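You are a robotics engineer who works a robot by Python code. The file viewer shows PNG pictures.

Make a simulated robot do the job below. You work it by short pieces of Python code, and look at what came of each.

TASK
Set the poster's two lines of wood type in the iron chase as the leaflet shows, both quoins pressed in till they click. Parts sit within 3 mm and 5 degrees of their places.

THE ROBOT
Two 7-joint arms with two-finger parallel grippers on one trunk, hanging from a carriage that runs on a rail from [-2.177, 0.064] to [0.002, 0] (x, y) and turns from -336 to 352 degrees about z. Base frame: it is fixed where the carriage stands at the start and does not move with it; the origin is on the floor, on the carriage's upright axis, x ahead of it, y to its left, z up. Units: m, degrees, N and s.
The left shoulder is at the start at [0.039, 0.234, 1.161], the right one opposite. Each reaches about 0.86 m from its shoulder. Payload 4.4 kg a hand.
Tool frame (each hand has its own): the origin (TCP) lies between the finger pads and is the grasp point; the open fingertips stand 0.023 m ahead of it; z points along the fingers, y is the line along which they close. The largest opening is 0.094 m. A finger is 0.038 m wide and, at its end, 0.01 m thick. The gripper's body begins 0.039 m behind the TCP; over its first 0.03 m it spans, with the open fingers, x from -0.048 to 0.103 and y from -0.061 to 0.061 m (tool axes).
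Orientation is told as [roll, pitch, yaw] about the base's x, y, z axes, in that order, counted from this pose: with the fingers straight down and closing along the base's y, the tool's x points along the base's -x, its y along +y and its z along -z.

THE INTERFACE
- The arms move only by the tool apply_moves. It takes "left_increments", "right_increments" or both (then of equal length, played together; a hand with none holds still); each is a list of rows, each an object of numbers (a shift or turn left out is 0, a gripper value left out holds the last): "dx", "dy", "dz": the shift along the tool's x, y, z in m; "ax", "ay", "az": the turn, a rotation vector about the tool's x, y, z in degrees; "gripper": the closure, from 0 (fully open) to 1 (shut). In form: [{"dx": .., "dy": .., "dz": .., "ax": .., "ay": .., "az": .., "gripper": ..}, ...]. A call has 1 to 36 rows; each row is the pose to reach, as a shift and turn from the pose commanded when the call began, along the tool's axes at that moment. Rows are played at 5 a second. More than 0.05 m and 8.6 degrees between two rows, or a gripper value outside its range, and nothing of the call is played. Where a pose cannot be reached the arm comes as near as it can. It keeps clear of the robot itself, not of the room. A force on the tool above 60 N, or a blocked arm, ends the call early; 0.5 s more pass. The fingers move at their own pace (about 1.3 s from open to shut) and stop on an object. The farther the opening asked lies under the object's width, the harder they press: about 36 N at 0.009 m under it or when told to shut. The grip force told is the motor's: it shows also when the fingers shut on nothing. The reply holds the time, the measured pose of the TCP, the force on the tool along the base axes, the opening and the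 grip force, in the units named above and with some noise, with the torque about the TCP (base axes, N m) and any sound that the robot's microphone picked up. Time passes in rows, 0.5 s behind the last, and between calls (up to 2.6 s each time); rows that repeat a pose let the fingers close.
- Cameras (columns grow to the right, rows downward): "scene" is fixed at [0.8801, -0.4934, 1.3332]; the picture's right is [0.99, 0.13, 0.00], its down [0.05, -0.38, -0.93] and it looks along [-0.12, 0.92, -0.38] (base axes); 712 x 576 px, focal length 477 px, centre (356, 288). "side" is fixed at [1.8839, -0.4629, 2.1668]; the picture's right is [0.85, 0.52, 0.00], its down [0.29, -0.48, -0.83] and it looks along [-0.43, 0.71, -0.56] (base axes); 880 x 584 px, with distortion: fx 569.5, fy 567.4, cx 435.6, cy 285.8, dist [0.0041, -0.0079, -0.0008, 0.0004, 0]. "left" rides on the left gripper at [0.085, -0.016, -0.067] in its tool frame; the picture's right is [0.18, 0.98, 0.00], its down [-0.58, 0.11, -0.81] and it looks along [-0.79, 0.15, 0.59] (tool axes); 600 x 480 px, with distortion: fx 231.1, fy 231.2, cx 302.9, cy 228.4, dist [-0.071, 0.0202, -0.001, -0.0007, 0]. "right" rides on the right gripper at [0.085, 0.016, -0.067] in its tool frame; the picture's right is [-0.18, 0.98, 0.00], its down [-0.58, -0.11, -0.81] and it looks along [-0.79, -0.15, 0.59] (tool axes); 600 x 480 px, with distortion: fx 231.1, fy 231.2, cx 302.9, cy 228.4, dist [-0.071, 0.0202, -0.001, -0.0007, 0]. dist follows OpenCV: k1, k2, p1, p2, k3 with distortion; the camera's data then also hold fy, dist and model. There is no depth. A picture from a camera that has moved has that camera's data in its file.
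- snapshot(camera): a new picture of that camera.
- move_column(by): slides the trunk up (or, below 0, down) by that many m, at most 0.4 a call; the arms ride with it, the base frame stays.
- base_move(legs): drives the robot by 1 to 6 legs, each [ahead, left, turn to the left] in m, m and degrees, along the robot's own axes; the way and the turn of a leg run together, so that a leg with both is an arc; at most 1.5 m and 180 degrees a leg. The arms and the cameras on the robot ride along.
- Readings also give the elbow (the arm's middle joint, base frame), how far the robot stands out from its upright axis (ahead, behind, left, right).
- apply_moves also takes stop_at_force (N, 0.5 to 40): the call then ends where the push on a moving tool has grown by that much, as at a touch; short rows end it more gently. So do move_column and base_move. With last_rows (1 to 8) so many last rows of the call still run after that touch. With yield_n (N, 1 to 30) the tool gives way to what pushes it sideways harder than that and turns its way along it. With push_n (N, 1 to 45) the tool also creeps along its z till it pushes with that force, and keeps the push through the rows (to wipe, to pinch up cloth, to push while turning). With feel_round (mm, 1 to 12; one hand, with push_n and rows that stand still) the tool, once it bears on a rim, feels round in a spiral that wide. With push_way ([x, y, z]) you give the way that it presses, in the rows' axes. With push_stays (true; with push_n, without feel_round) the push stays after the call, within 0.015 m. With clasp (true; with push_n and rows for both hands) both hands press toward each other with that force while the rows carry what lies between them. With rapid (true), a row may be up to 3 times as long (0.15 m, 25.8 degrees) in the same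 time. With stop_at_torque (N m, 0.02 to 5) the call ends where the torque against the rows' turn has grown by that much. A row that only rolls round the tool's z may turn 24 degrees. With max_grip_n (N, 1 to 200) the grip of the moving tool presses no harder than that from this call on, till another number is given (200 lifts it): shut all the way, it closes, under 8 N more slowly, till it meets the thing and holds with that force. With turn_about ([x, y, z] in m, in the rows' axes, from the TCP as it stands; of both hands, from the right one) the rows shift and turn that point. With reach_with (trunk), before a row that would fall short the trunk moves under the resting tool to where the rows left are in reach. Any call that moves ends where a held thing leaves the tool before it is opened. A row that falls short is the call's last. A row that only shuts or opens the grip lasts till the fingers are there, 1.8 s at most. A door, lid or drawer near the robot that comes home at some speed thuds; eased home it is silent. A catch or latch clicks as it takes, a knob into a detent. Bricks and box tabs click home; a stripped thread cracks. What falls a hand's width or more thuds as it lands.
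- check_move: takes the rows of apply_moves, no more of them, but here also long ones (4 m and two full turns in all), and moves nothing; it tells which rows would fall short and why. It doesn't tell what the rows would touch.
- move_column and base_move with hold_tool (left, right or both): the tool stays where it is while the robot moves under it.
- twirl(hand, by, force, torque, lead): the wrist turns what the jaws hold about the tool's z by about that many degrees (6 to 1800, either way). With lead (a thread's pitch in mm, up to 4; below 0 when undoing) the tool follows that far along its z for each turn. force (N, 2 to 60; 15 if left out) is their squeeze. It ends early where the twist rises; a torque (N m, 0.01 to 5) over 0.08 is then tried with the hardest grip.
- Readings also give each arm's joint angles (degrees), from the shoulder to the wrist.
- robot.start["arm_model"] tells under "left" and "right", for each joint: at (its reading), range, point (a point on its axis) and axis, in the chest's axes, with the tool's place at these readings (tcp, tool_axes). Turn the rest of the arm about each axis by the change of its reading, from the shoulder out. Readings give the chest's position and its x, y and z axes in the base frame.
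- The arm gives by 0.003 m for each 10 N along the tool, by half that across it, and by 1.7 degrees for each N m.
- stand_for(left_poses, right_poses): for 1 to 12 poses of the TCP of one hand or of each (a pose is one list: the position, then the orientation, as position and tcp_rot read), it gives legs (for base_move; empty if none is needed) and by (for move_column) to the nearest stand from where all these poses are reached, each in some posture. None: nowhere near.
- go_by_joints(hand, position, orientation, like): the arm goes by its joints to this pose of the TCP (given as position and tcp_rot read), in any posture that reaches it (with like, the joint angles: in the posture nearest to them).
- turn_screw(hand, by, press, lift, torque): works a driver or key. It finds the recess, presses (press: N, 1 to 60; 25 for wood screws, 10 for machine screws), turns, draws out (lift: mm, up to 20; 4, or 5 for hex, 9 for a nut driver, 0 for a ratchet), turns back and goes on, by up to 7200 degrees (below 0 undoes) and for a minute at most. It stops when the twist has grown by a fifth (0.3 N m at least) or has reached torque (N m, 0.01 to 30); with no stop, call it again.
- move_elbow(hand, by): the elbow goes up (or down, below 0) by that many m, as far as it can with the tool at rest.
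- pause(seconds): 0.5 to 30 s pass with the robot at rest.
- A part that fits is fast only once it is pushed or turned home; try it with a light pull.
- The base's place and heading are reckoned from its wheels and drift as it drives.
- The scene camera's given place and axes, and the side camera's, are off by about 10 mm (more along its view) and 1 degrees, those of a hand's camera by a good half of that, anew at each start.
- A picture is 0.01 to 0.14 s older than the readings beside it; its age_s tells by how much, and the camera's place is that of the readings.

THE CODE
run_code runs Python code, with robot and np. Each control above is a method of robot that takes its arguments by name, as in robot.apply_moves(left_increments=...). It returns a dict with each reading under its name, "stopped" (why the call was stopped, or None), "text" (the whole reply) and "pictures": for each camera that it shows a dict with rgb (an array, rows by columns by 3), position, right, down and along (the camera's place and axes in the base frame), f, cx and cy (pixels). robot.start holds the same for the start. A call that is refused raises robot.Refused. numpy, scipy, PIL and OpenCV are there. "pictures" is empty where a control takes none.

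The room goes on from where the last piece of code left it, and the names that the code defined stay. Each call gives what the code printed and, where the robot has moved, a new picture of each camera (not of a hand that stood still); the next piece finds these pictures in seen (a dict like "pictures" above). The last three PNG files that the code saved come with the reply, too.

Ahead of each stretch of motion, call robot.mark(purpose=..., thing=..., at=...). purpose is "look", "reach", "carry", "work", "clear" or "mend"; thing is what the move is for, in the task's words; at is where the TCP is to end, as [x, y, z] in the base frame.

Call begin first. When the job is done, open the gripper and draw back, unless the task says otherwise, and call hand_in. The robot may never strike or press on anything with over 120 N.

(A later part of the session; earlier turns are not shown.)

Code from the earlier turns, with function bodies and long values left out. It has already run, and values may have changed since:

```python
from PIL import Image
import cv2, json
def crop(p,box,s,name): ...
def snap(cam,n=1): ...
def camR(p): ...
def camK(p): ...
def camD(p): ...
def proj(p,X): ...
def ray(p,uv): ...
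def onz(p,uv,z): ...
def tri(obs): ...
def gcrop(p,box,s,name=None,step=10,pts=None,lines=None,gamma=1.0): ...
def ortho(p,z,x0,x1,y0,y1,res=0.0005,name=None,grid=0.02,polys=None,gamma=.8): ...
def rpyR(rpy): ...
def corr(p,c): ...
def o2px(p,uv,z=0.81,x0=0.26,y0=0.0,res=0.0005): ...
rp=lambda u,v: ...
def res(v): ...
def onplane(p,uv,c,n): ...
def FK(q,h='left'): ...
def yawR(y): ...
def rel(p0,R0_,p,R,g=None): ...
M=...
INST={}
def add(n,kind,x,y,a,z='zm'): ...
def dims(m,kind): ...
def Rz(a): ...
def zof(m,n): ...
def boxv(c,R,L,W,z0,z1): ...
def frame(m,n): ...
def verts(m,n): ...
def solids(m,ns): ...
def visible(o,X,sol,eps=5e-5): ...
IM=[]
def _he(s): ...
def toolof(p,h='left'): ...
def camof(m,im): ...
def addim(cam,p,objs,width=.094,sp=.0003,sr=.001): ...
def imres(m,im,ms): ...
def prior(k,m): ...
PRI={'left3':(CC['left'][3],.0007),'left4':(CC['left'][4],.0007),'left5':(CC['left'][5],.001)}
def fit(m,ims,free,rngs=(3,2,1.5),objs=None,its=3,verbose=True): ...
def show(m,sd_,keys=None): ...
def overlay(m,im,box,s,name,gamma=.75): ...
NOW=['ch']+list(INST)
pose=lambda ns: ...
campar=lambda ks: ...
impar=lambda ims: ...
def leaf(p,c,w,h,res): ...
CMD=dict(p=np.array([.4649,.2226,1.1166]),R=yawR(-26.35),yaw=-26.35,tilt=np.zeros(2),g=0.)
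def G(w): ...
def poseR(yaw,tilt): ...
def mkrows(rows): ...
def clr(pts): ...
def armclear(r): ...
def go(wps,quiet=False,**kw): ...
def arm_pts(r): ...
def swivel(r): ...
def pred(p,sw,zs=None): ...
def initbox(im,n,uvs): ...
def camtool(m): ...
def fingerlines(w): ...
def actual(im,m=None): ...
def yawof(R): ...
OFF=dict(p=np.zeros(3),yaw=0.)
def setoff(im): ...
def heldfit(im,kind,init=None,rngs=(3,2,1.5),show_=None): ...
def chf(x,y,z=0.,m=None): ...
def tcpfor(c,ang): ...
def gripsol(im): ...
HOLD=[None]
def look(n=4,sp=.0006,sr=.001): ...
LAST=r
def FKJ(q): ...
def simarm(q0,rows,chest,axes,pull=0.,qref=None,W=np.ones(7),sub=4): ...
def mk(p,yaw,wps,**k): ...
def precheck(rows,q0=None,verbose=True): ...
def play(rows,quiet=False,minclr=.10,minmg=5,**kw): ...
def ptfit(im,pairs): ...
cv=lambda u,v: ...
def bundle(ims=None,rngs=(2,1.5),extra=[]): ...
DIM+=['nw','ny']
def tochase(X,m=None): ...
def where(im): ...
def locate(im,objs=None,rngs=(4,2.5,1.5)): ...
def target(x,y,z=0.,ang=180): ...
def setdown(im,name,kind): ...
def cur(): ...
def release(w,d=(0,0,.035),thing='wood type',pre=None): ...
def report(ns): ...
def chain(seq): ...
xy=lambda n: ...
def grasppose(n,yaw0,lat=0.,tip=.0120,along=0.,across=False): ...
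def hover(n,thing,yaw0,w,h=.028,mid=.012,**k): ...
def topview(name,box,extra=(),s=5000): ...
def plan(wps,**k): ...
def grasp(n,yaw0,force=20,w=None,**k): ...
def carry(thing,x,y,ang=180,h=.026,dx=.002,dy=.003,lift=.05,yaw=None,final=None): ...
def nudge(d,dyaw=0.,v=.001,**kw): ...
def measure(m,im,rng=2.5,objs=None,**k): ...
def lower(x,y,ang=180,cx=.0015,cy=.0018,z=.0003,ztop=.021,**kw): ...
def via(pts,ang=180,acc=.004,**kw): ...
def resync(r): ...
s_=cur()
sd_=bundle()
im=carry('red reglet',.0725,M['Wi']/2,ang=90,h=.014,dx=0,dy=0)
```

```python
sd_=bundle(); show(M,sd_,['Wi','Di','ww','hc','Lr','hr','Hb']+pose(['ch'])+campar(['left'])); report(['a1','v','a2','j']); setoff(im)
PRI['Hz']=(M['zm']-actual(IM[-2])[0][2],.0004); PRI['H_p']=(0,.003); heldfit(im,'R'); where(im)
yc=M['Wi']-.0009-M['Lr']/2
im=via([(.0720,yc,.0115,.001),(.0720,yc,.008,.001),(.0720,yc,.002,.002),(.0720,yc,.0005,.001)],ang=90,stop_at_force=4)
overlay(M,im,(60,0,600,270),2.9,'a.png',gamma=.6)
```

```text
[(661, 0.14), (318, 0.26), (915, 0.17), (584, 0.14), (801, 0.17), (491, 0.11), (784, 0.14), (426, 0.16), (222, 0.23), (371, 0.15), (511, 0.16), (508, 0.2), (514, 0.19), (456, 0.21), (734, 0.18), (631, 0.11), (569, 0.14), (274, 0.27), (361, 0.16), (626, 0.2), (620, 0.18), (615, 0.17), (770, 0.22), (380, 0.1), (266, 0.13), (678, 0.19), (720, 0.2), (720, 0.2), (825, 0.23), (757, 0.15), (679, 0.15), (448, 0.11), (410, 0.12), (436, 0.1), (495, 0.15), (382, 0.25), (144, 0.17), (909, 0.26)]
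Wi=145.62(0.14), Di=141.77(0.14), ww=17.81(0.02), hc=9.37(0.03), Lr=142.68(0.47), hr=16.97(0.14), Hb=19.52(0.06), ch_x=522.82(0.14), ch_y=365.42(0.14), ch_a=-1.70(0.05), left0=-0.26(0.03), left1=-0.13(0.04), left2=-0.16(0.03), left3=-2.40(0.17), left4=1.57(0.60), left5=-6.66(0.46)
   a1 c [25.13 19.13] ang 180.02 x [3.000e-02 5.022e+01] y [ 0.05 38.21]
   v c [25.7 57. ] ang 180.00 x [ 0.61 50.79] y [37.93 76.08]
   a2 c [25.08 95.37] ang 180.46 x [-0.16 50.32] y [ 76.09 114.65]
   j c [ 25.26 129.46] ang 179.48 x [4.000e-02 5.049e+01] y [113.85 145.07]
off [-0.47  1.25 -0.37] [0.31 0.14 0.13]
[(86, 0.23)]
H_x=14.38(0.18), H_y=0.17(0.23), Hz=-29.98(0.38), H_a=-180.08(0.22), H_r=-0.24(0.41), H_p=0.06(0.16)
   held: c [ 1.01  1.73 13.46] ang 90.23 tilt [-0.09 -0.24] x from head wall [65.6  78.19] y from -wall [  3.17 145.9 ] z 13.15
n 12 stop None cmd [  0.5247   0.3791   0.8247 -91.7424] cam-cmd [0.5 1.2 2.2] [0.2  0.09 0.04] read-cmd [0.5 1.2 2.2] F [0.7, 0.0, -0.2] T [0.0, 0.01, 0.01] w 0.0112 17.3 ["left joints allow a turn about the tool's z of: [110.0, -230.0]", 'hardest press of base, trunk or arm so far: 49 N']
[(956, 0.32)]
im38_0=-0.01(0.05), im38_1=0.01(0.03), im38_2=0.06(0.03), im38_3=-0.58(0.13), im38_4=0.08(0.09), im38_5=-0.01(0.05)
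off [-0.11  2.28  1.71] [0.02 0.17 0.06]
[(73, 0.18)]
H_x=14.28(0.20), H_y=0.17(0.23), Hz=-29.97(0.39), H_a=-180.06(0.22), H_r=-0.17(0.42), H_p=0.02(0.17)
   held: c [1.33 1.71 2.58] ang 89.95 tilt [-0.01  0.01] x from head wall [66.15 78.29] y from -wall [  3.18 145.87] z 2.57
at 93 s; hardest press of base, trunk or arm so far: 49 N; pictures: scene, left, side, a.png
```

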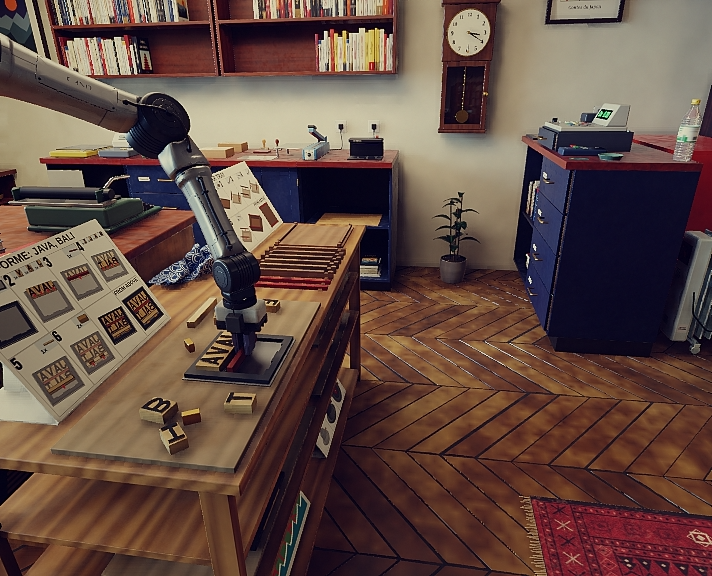

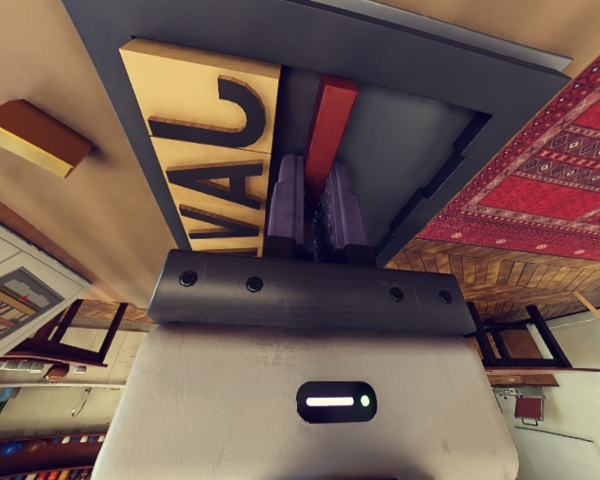

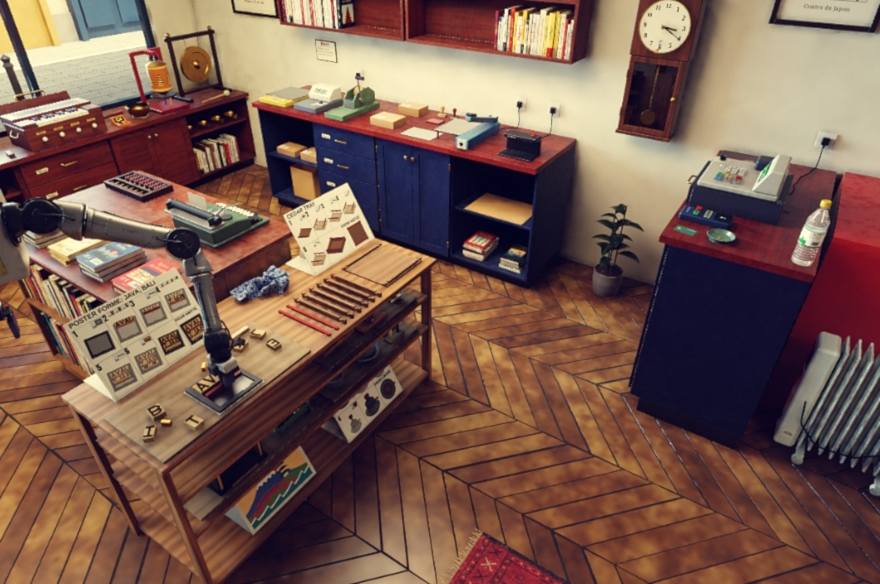

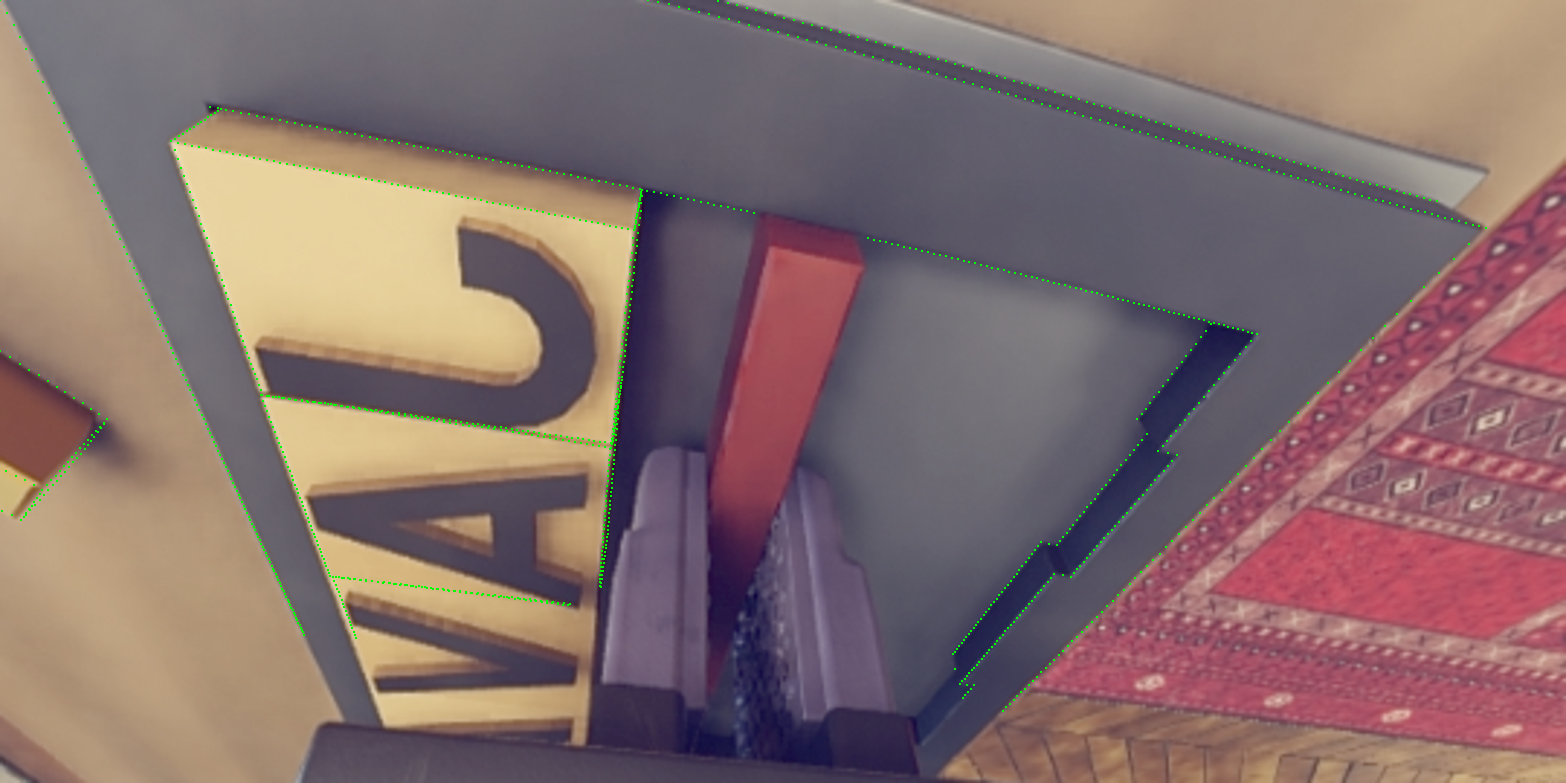

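```python
im=nudge([0,-.0009,-.0022])
setdown(im,'r','R')
def tcpch(x,y,tip): return chf(x-M['Di']/2,y-M['Wi']/2,tip+.023)-OFF['p']
s_=cur(); s_[6]=G(.018); sv=dict(CMD); CMD['g']=s_[6]
rows=plan([dict(d=[0,0,.021],r=.005),dict(p=tcpch(.103,.0728,.028),r=.005),dict(p=tcpch(.102,.0728,.0055))],v=.012,acc=.008); CMD.update(sv)
robot.mark(purpose='reach',thing='red reglet',at=(rows[-1,:3]+OFF['p']).round(4).tolist())
r=play(np.vstack([s_,rows]),True); im=look(); locate(im)
s=fit(M,[im],pose(['r'])+impar([im]),rngs=(3,2,1.5)); report(['r']); print(tochase(actual(im)[0])+[M['Di']/2,M['Wi']/2,-.023])
overlay(M,im,(60,0,600,270),2.9,'a.png',gamma=.6)
```

```text
n 3 stop None cmd [  0.5246   0.3782   0.8225 -91.7424] cam-cmd [1.2 0.8 1.7] [0.2  0.09 0.04] read-cmd [1.2 0.8 1.7] F [-0.9, 0.1, 5.3] T [-0.03, 0.08, 0.01] w 0.0112 17.5 ["left joints allow a turn about the tool's z of: [110.0, -230.0]", 'hardest press of base, trunk or arm so far: 49 N']
[(976, 0.34)]
im39_0=-0.03(0.05), im39_1=-0.03(0.03), im39_2=0.10(0.03), im39_3=-0.58(0.13), im39_4=0.24(0.09), im39_5=-1.06(0.05)
off [-0.21  1.87  1.55] [0.16 0.16 0.05]
[(74, 0.17)]
H_x=14.28(0.20), H_y=0.17(0.24), Hz=-29.97(0.39), H_a=-180.06(0.22), H_r=-0.21(0.40), H_p=0.02(0.17)
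   held: c [1.25 0.48 0.18] ang 89.94 tilt [-0.04 -0.14] x from head wall [66.06 78.22] y from -wall [  1.95 144.64] z 0.01
n 14 stop None cmd [  0.5541   0.3626   0.8208 -91.7424] cam-cmd [0.9 1.2 0.2] [0.2  0.09 0.04] read-cmd [0.9 1.2 0.2] F [0.8, 1.1, -0.3] T [0.0, -0.03, -0.01] w 0.0181 0.1 ["left joints allow a turn about the tool's z of: [110.0, -230.0]", 'hardest press of base, trunk or arm so far: 49 N']
[(691, 0.3)]
im40_0=-0.04(0.05), im40_1=-0.04(0.04), im40_2=0.08(0.03), im40_3=-0.42(0.09), im40_4=-0.90(0.09), im40_5=0.80(0.06)
off [0.33 0.96 0.2 ] [ 0.11  0.14 -0.06]
[(702, 0.22)]
   r c [72.27 72.9 ] ang 89.73 x [65.92 78.62] y [  1.53 144.27]
[0.10267489 0.0718993  0.00408471]
at 98 s; hardest press of base, trunk or arm so far: 49 N; pictures: scene, left, side, a.png
```

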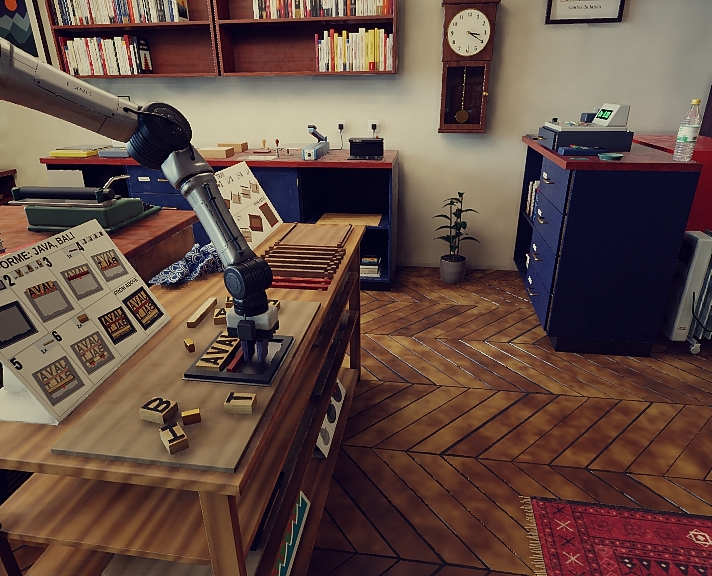

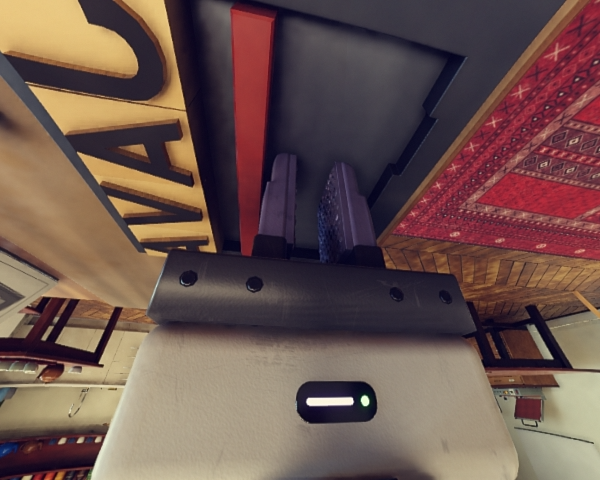

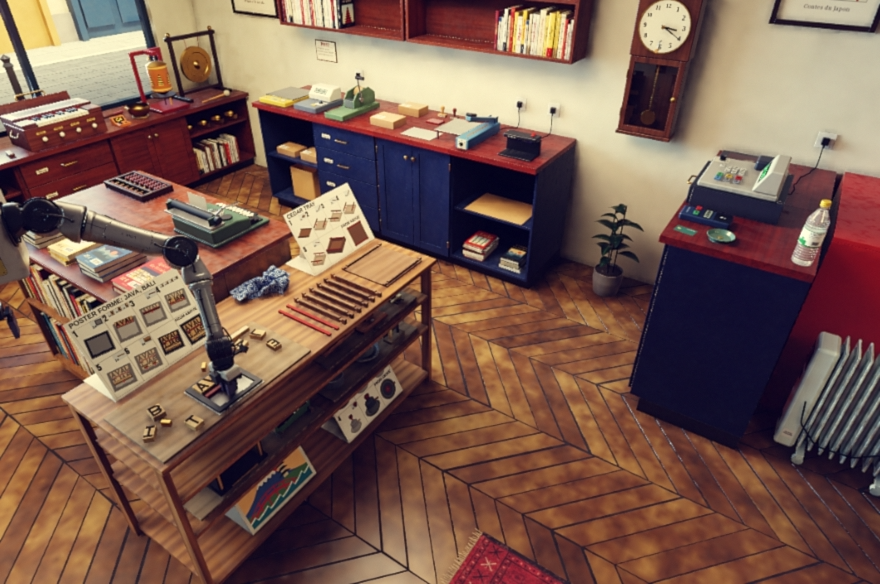

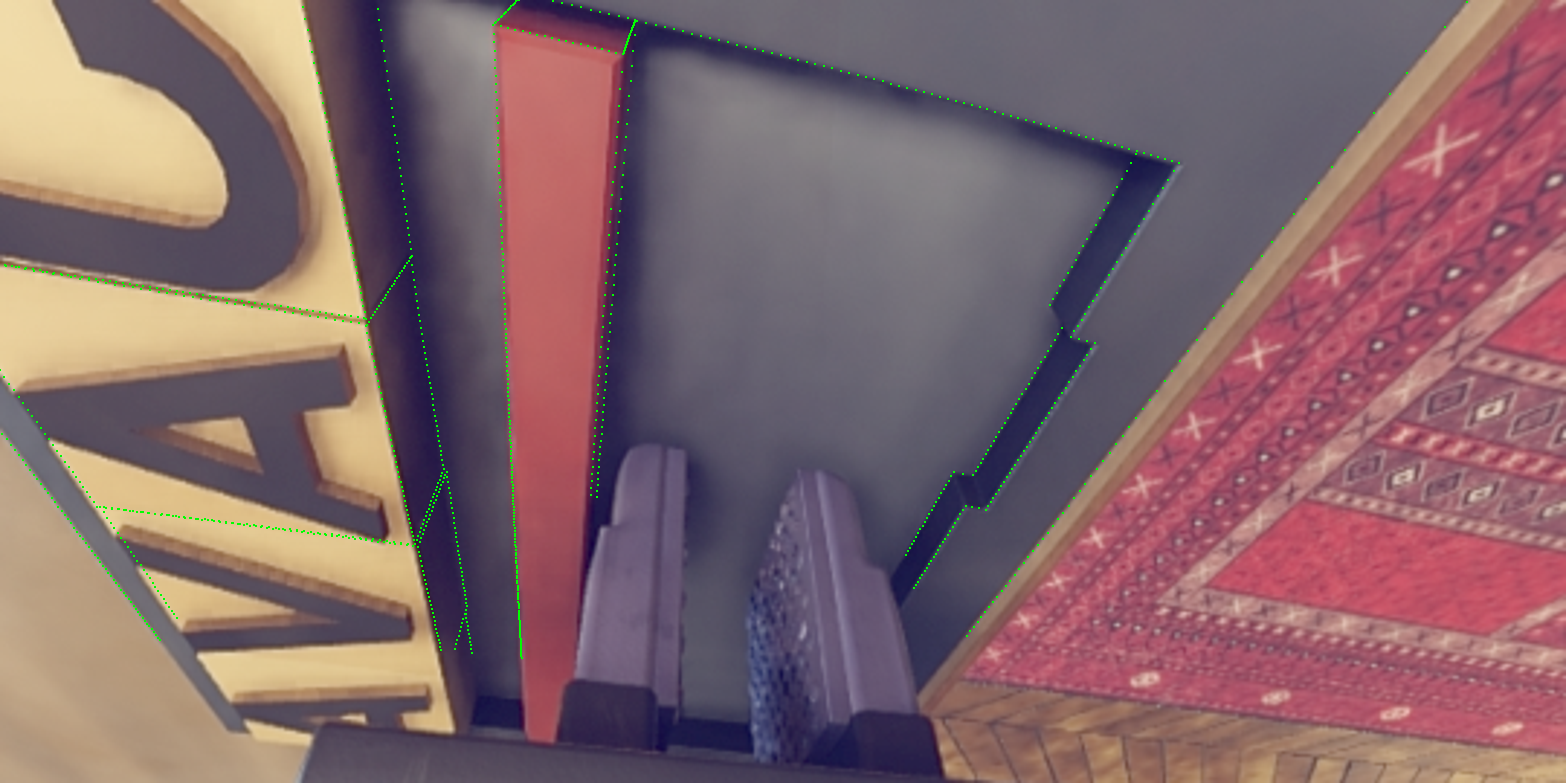

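```python
ex=Rz(M['ch_a'])[:,0]; ey=Rz(M['ch_a'])[:,1]
rows=plan([dict(d=-.0195*ex+[0,0,.0005],v=.004,r=0),dict(d=-.0027*ex,v=.0008)],acc=.004)
robot.mark(purpose='work',thing='red reglet',at=(rows[-1,:3]+OFF['p']).round(4).tolist())
r=play(rows,True,stop_at_force=4)
if r['stopped']: resync(r)
def moved(old,new,x,y=None,ang=None):
    c=tochase([M[old+'_x'],M[old+'_y'],0]); p=chf(x-M['Di']/2,c[1] if y is None else y-M['Wi']/2)
    add(new,INST[old]['kind'],p[0],p[1],np.degrees(M[old+'_a']) if ang is None else ang+np.degrees(M['ch_a']),'bed'); NOW[NOW.index(old)]=new
moved('r','r2',.0564,ang=90)
im=look(); locate(im)
s=fit(M,[im],pose(['r2'])+impar([im]),rngs=(3,2,1.5)); report(['r2']); print(tochase(actual(im)[0])+[M['Di']/2,M['Wi']/2,-.023])
overlay(M,im,(60,0,600,270),2.9,'a.png',gamma=.6)
```

```text
n 10 stop None cmd [  0.5319   0.3633   0.8213 -91.7424] cam-cmd [1.5 1.7 0.6] [ 0.2  -0.01  0.04] read-cmd [1.5 1.7 0.6] F [1.7, 1.5, -0.5] T [-0.03, -0.03, -0.03] w 0.0178 0.0 ["left joints allow a turn about the tool's z of: [110.0, -230.0]", 'hardest press of base, trunk or arm so far: 49 N']
[(825, 0.39)]
im41_0=-0.04(0.05), im41_1=-0.05(0.03), im41_2=-0.02(0.03), im41_3=-0.53(0.08), im41_4=0.25(0.09), im41_5=-0.54(0.05)
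off [1.3  1.57 0.29] [0.07 0.07 0.06]
[(811, 0.35)]
   r2 c [55.69 72.66] ang 89.41 x [48.95 62.43] y [  1.26 144.06]
[0.08124302 0.07253752 0.00482955]
at 100 s; hardest press of base, trunk or arm so far: 49 N; pictures: scene, left, side, a.png
```

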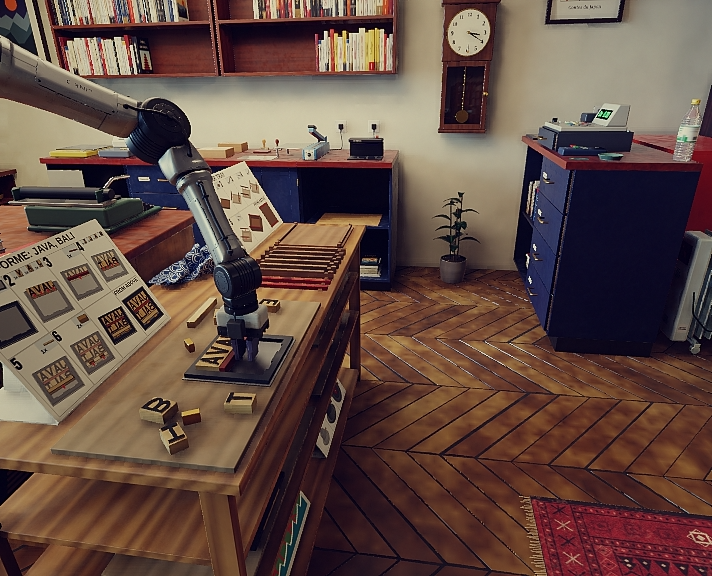

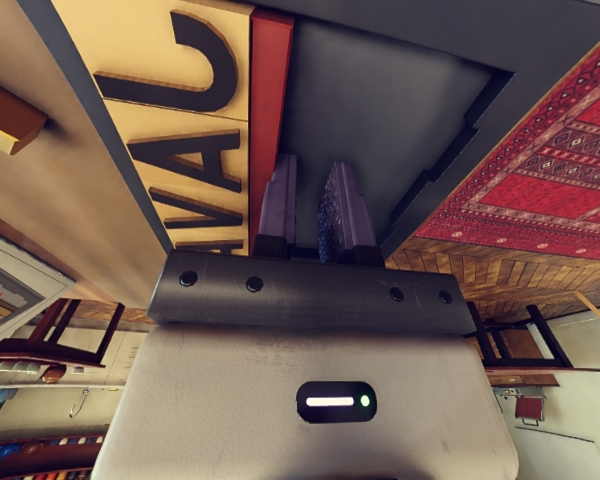

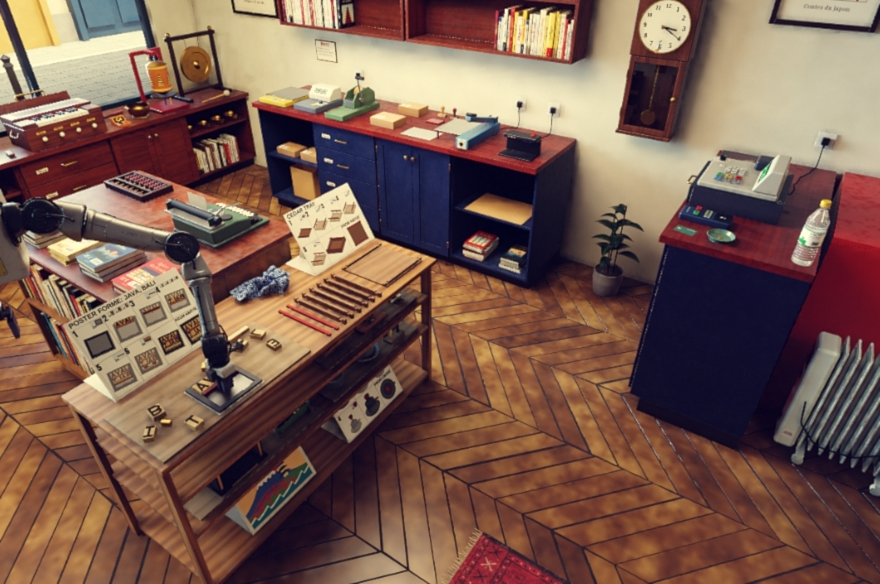

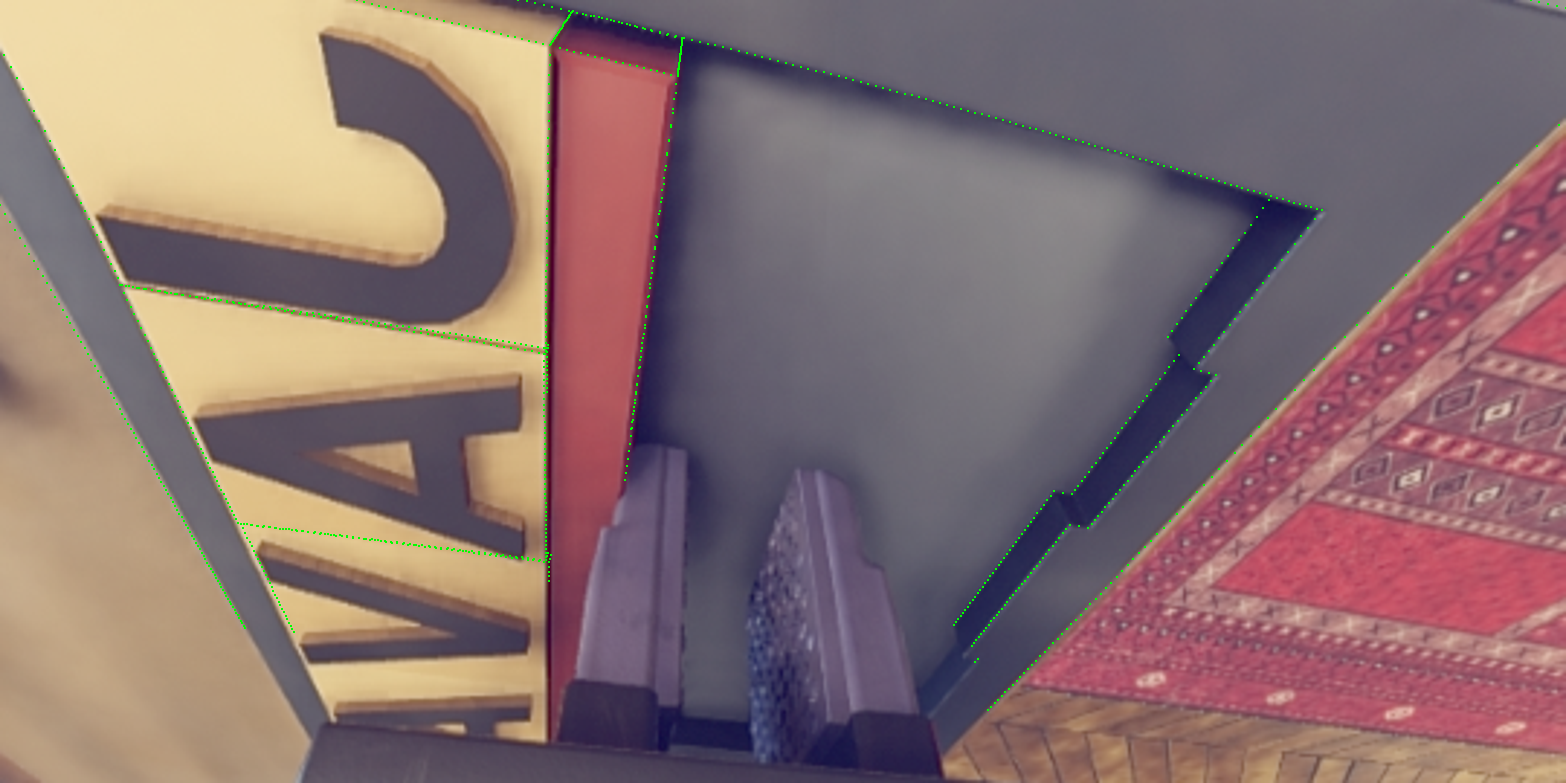

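```python
p_=chf(.0563-M['Di']/2,0); M['r2_x'],M['r2_y'],M['r2_a']=p_[0],p_[1],M['ch_a']+np.pi/2
rows=plan([dict(d=.004*ex+[0,0,.005],r=.003),dict(d=.002*ex+[0,0,.036])],v=.015,acc=.008)
robot.mark(purpose='clear',thing='red reglet',at=(rows[-1,:3]+OFF['p']).round(4).tolist())
r=play(rows,True); im=look(); locate(im); overlay(M,im,(60,0,600,270),2.9,'b.png',gamma=.6)
im=hover('I','wood type I',-136,.062,tip=.0145,h=.026,mid=.014)
c_,R_=frame(M,'I'); U,V_=np.meshgrid(np.arange(-.03,.03,.0001),np.arange(-.02,.02,.0001))
out=[]
for z in (.0195,.022):
    uv=proj(camof(M,im),c_+np.stack([U,-V_,np.full_like(U,z)],-1)@R_.T).astype(np.float32); out.append(cv2.remap(im['p']['rgb'],uv[...,0],uv[...,1],cv2.INTER_CUBIC))
Image.fromarray(np.hstack(out)).save('c.png')
```

```text
n 7 stop None cmd [  0.5379   0.3631   0.8623 -91.7424] cam-cmd [-0.1 -0.4 -0. ] [0.2  0.09 0.04] read-cmd [-0.1 -0.4 -0. ] F [-0.1, -0.2, 0.6] T [0.01, -0.01, -0.04] w 0.0179 0.1 ["left joints allow a turn about the tool's z of: [120.0, -220.0]", 'hardest press of base, trunk or arm so far: 49 N']
[(850, 0.22)]
im42_0=-0.00(0.04), im42_1=-0.08(0.04), im42_2=-0.05(0.03), im42_3=-1.13(0.12), im42_4=0.84(0.11), im42_5=0.55(0.08)
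off [0.24 0.29 0.48] [-0.05  0.14  0.  ]
   pre: clear 0.306 margin [ 99.  71.  62.  52.  87.  55. 111.] q [ 38.  48. -83.  89.  53. -59. -61.] sw 4
n 15 stop None cmd [ 4.999000e-01  9.510000e-02  8.540000e-01 -1.358268e+02] cam-cmd [ 1.6 -0.4 -0.2] [0.   0.14 0.23] read-cmd [ 1.6 -0.4 -0.2] F [-0.2, -0.1, 0.4] T [0.01, -0.02, 0.0] w 0.0616 0.0 ["left joints allow a turn about the tool's z of: [130.0, -300.0]", 'hardest press of base, trunk or arm so far: 49 N']
   q [44.4, 48.5, -92.1, 88.7, 56.0, -55.3, -57.6] elbow [0.4221, 0.3422, 1.2173] chest [-0.0014, -0.0001, 1.411] clear [0.318 0.336]
[(340, 0.19)]
I_x=500.29(0.16), I_y=95.88(0.17), I_a=134.18(0.38), im43_0=-0.02(0.05), im43_1=0.02(0.05), im43_2=0.01(0.05), im43_3=0.50(0.15), im43_4=0.94(0.18), im43_5=0.47(0.21)
off [1.72 0.59 0.01] [0.02 0.18 0.33]
at 105 s; hardest press of base, trunk or arm so far: 49 N; pictures: scene, left, side, b.png, a.png, c.png
```

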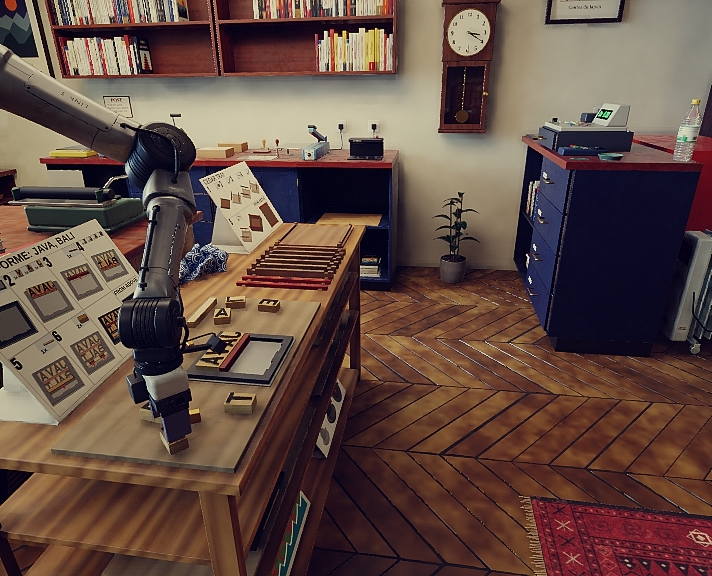

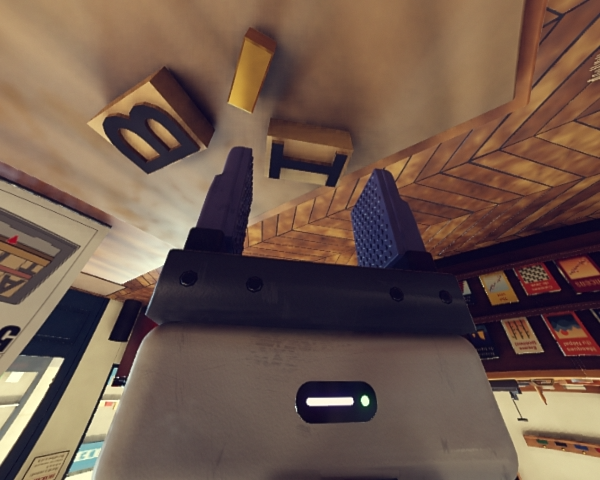

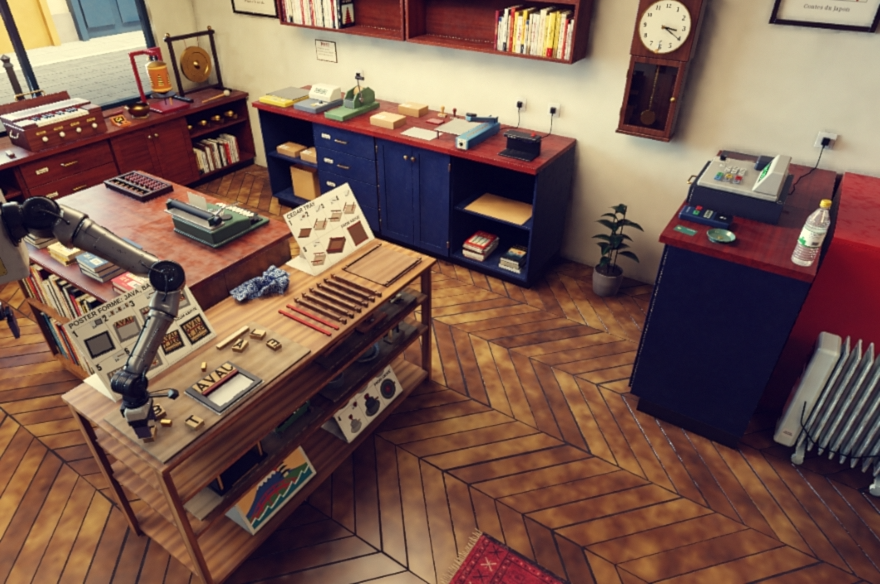

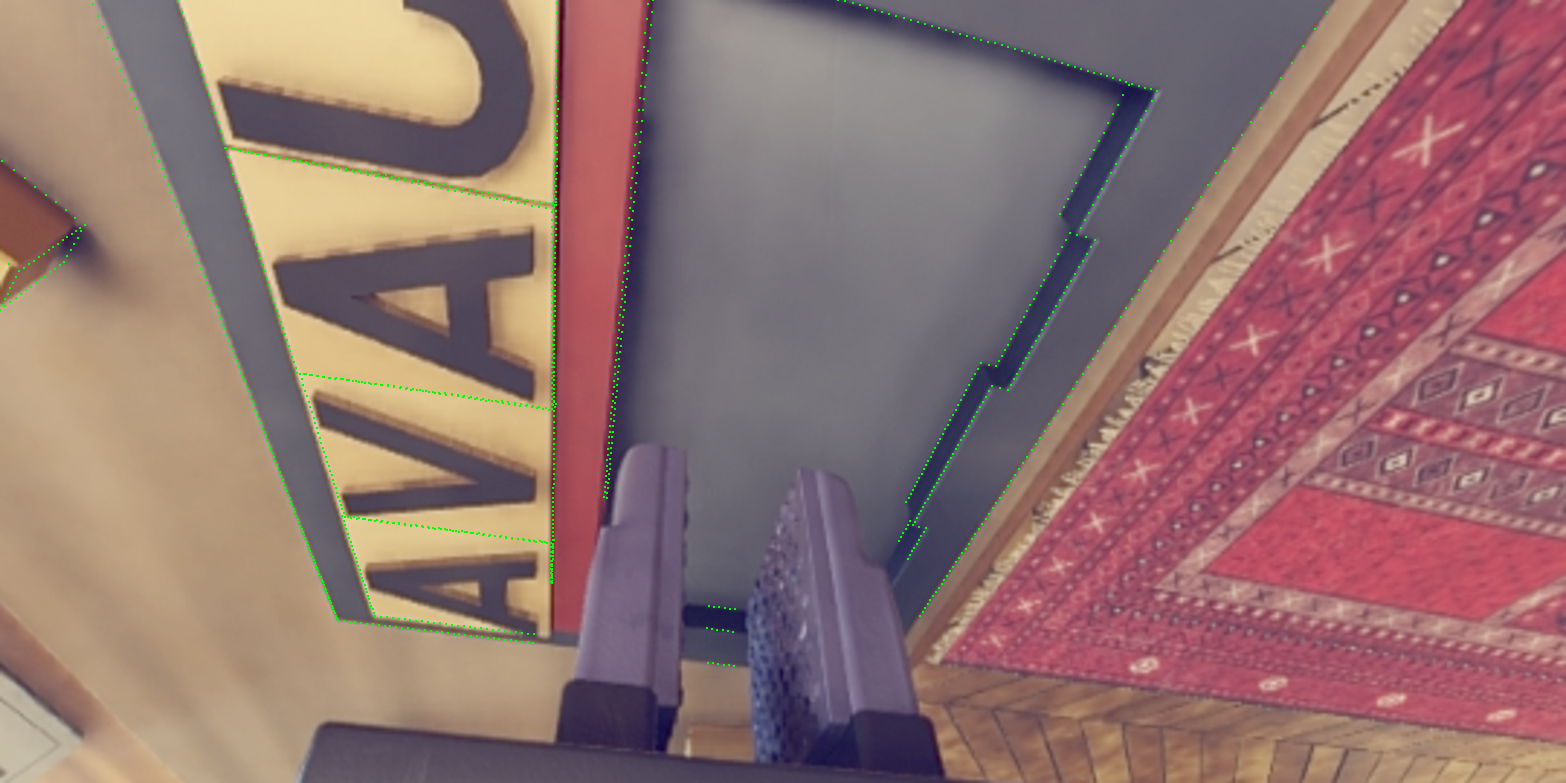

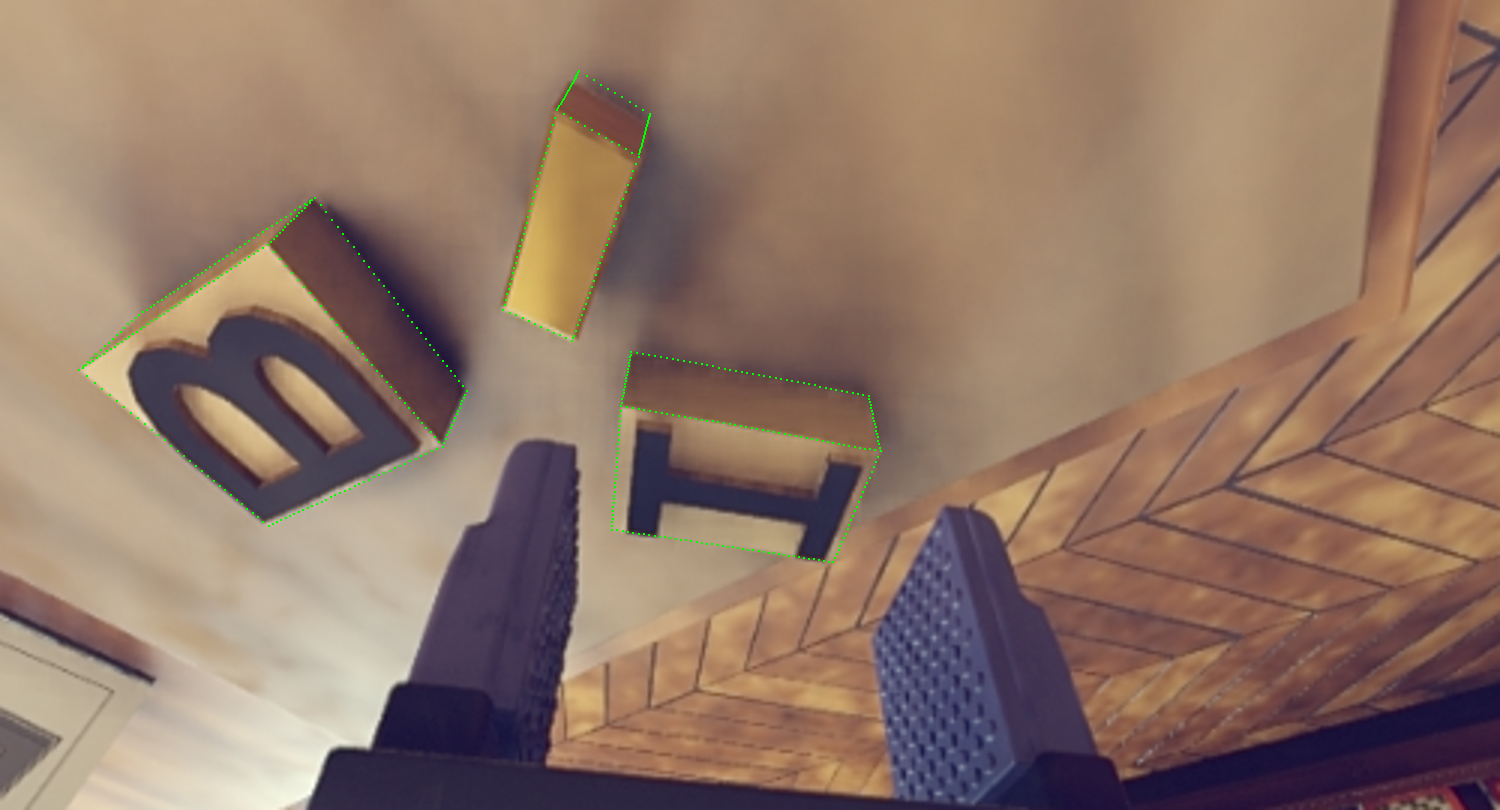

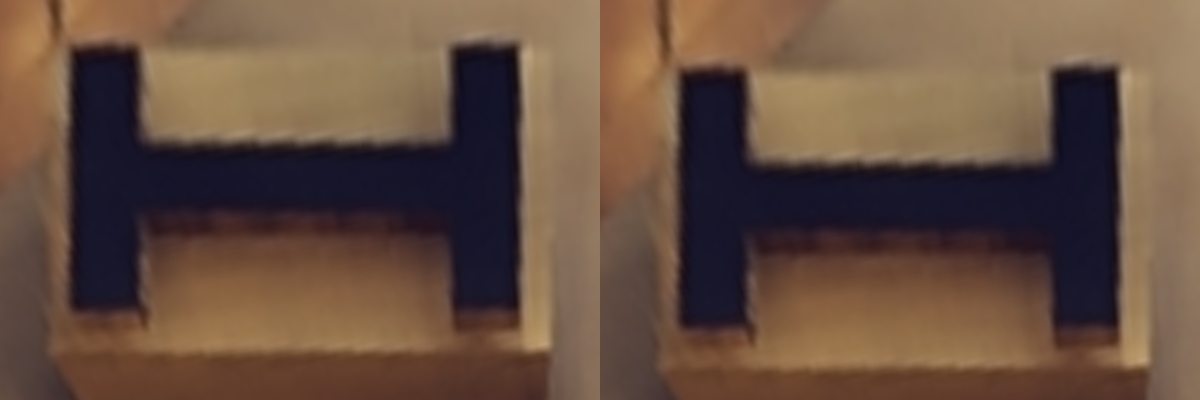

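```python
def grasp2(n,yaw0,force=20,w=None,**k):
    p,y=grasppose(n,yaw0,**k); p0=p-OFF['p']
    wp=dict(p=p0+[0,0,.014],yaw=y-OFF['yaw'],r=.003)
    if w: wp['w']=w; wp['v']=.005
    r=play(plan([wp,dict(p=p0+[0,0,.0008])],v=.01,acc=.005),True); im=look()
    fit(M,[im],impar([im]),rngs=(4,2,1.5),verbose=False); setoff(im)
    s=cur(); dz=(p-OFF['p'])[2]-s[2]; rows=[]; print('   dz',round(dz*1e3,2))
    if abs(dz)>.0004: s[2]+=dz; rows.append(s.copy())
    s[6]=1; rows.append(s)
    r=play(rows,True,max_grip_n=force); im=look(); kind=INST[n]['kind']
    fit(M,[im],impar([im]),rngs=(4,2),verbose=False); setoff(im)
    heldfit(im,kind,n); PRI['Hz']=(PRI['Hz'][0],.0004); heldfit(im,kind,show_='b.png')
    im['objs'].remove(n); NOW.remove(n); HOLD[0]=kind; im['held']=solids(M,['H'])[0]; return im
im=grasp2('I',-136,tip=.0148)
assert .047<LAST['left_gripper_width']<.051
X2=.0624+.025
im=carry('wood type I',X2,.0152,dy=.002)
```

```text
n 7 stop None cmd [ 4.986000e-01  9.530000e-02  8.296000e-01 -1.361451e+02] cam-cmd [-0.7  0.4 -0.1] [0.07 0.21 0.14] read-cmd [-0.7  0.4 -0.1] F [0.2, -0.1, 0.3] T [0.02, -0.02, -0.02] w 0.0616 0.0 ["left joints allow a turn about the tool's z of: [130.0, -300.0]", 'hardest press of base, trunk or arm so far: 49 N']
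off [ 0.69  1.39 -0.99] [0.07 0.17 0.14]
   dz 0.2
n 1 stop None cmd [ 4.986000e-01  9.530000e-02  8.296000e-01 -1.361451e+02] cam-cmd [-0.8  0.3 -0.1] [0.07 0.21 0.14] read-cmd [-0.8  0.3 -0.1] F [0.3, 0.2, 0.0] T [0.01, 0.01, 0.01] w 0.0491 17.2 ["left joints allow a turn about the tool's z of: [130.0, -300.0]", 'hardest press of base, trunk or arm so far: 49 N']
off [ 0.63  1.27 -0.96] [0.07 0.17 0.13]
[(73, 0.16)]
H_x=-0.09(0.47), H_y=0.23(0.26), Hz=-37.76(0.59), H_a=-90.06(0.26), H_r=0.12(0.43), H_p=0.12(0.46)
[(73, 0.16)]
H_x=-0.16(0.33), H_y=0.22(0.25), Hz=-37.66(0.35), H_a=-90.06(0.26), H_r=0.14(0.42), H_p=0.12(0.46)
   pre: clear 0.312 margin [ 96.  70.  55.  50.  94.  57. 113.] q [ 30.  67. -78.  82.  70. -44. -45.] sw 26
n 16 stop None cmd [  0.5388   0.3079   0.8585 -91.7661] cam-cmd [ 0.1  0.3 -0.9] [ 0.2   0.09 -0.23] read-cmd [ 0.1  0.3 -0.9] F [-1.0, -0.1, 0.7] T [-0.03, 0.03, 0.01] w 0.0491 18.1 ["left joints allow a turn about the tool's z of: [130.0, -220.0]", 'hardest press of base, trunk or arm so far: 49 N']
   q [35.5, 66.9, -86.1, 81.5, 71.4, -41.9, -43.3] elbow [0.3777, 0.4426, 1.2714] chest [-0.0013, -0.0002, 1.4112] clear [0.328 0.344]
[(612, 0.28)]
im46_0=-0.03(0.05), im46_1=-0.03(0.04), im46_2=-0.08(0.05), im46_3=0.29(0.14), im46_4=0.18(0.12), im46_5=-0.78(0.10)
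off [-0.05  0.87 -0.59] [ 0.12  0.18 -0.24]
[(88, 0.09)]
H_x=-0.32(0.26), H_y=0.17(0.24), Hz=-37.67(0.30), H_a=-90.05(0.25), H_r=-0.14(0.37), H_p=0.09(0.42)
   held: c [ 17.62 -55.74  26.36] ang 179.64 tilt [ 0.09 -0.26] x from head wall [ 63.32 113.69] y from -wall [ 1.77 32.37] z 26.25
at 112 s; hardest press of base, trunk or arm so far: 49 N; pictures: scene, left, side, b.png, a.png
```

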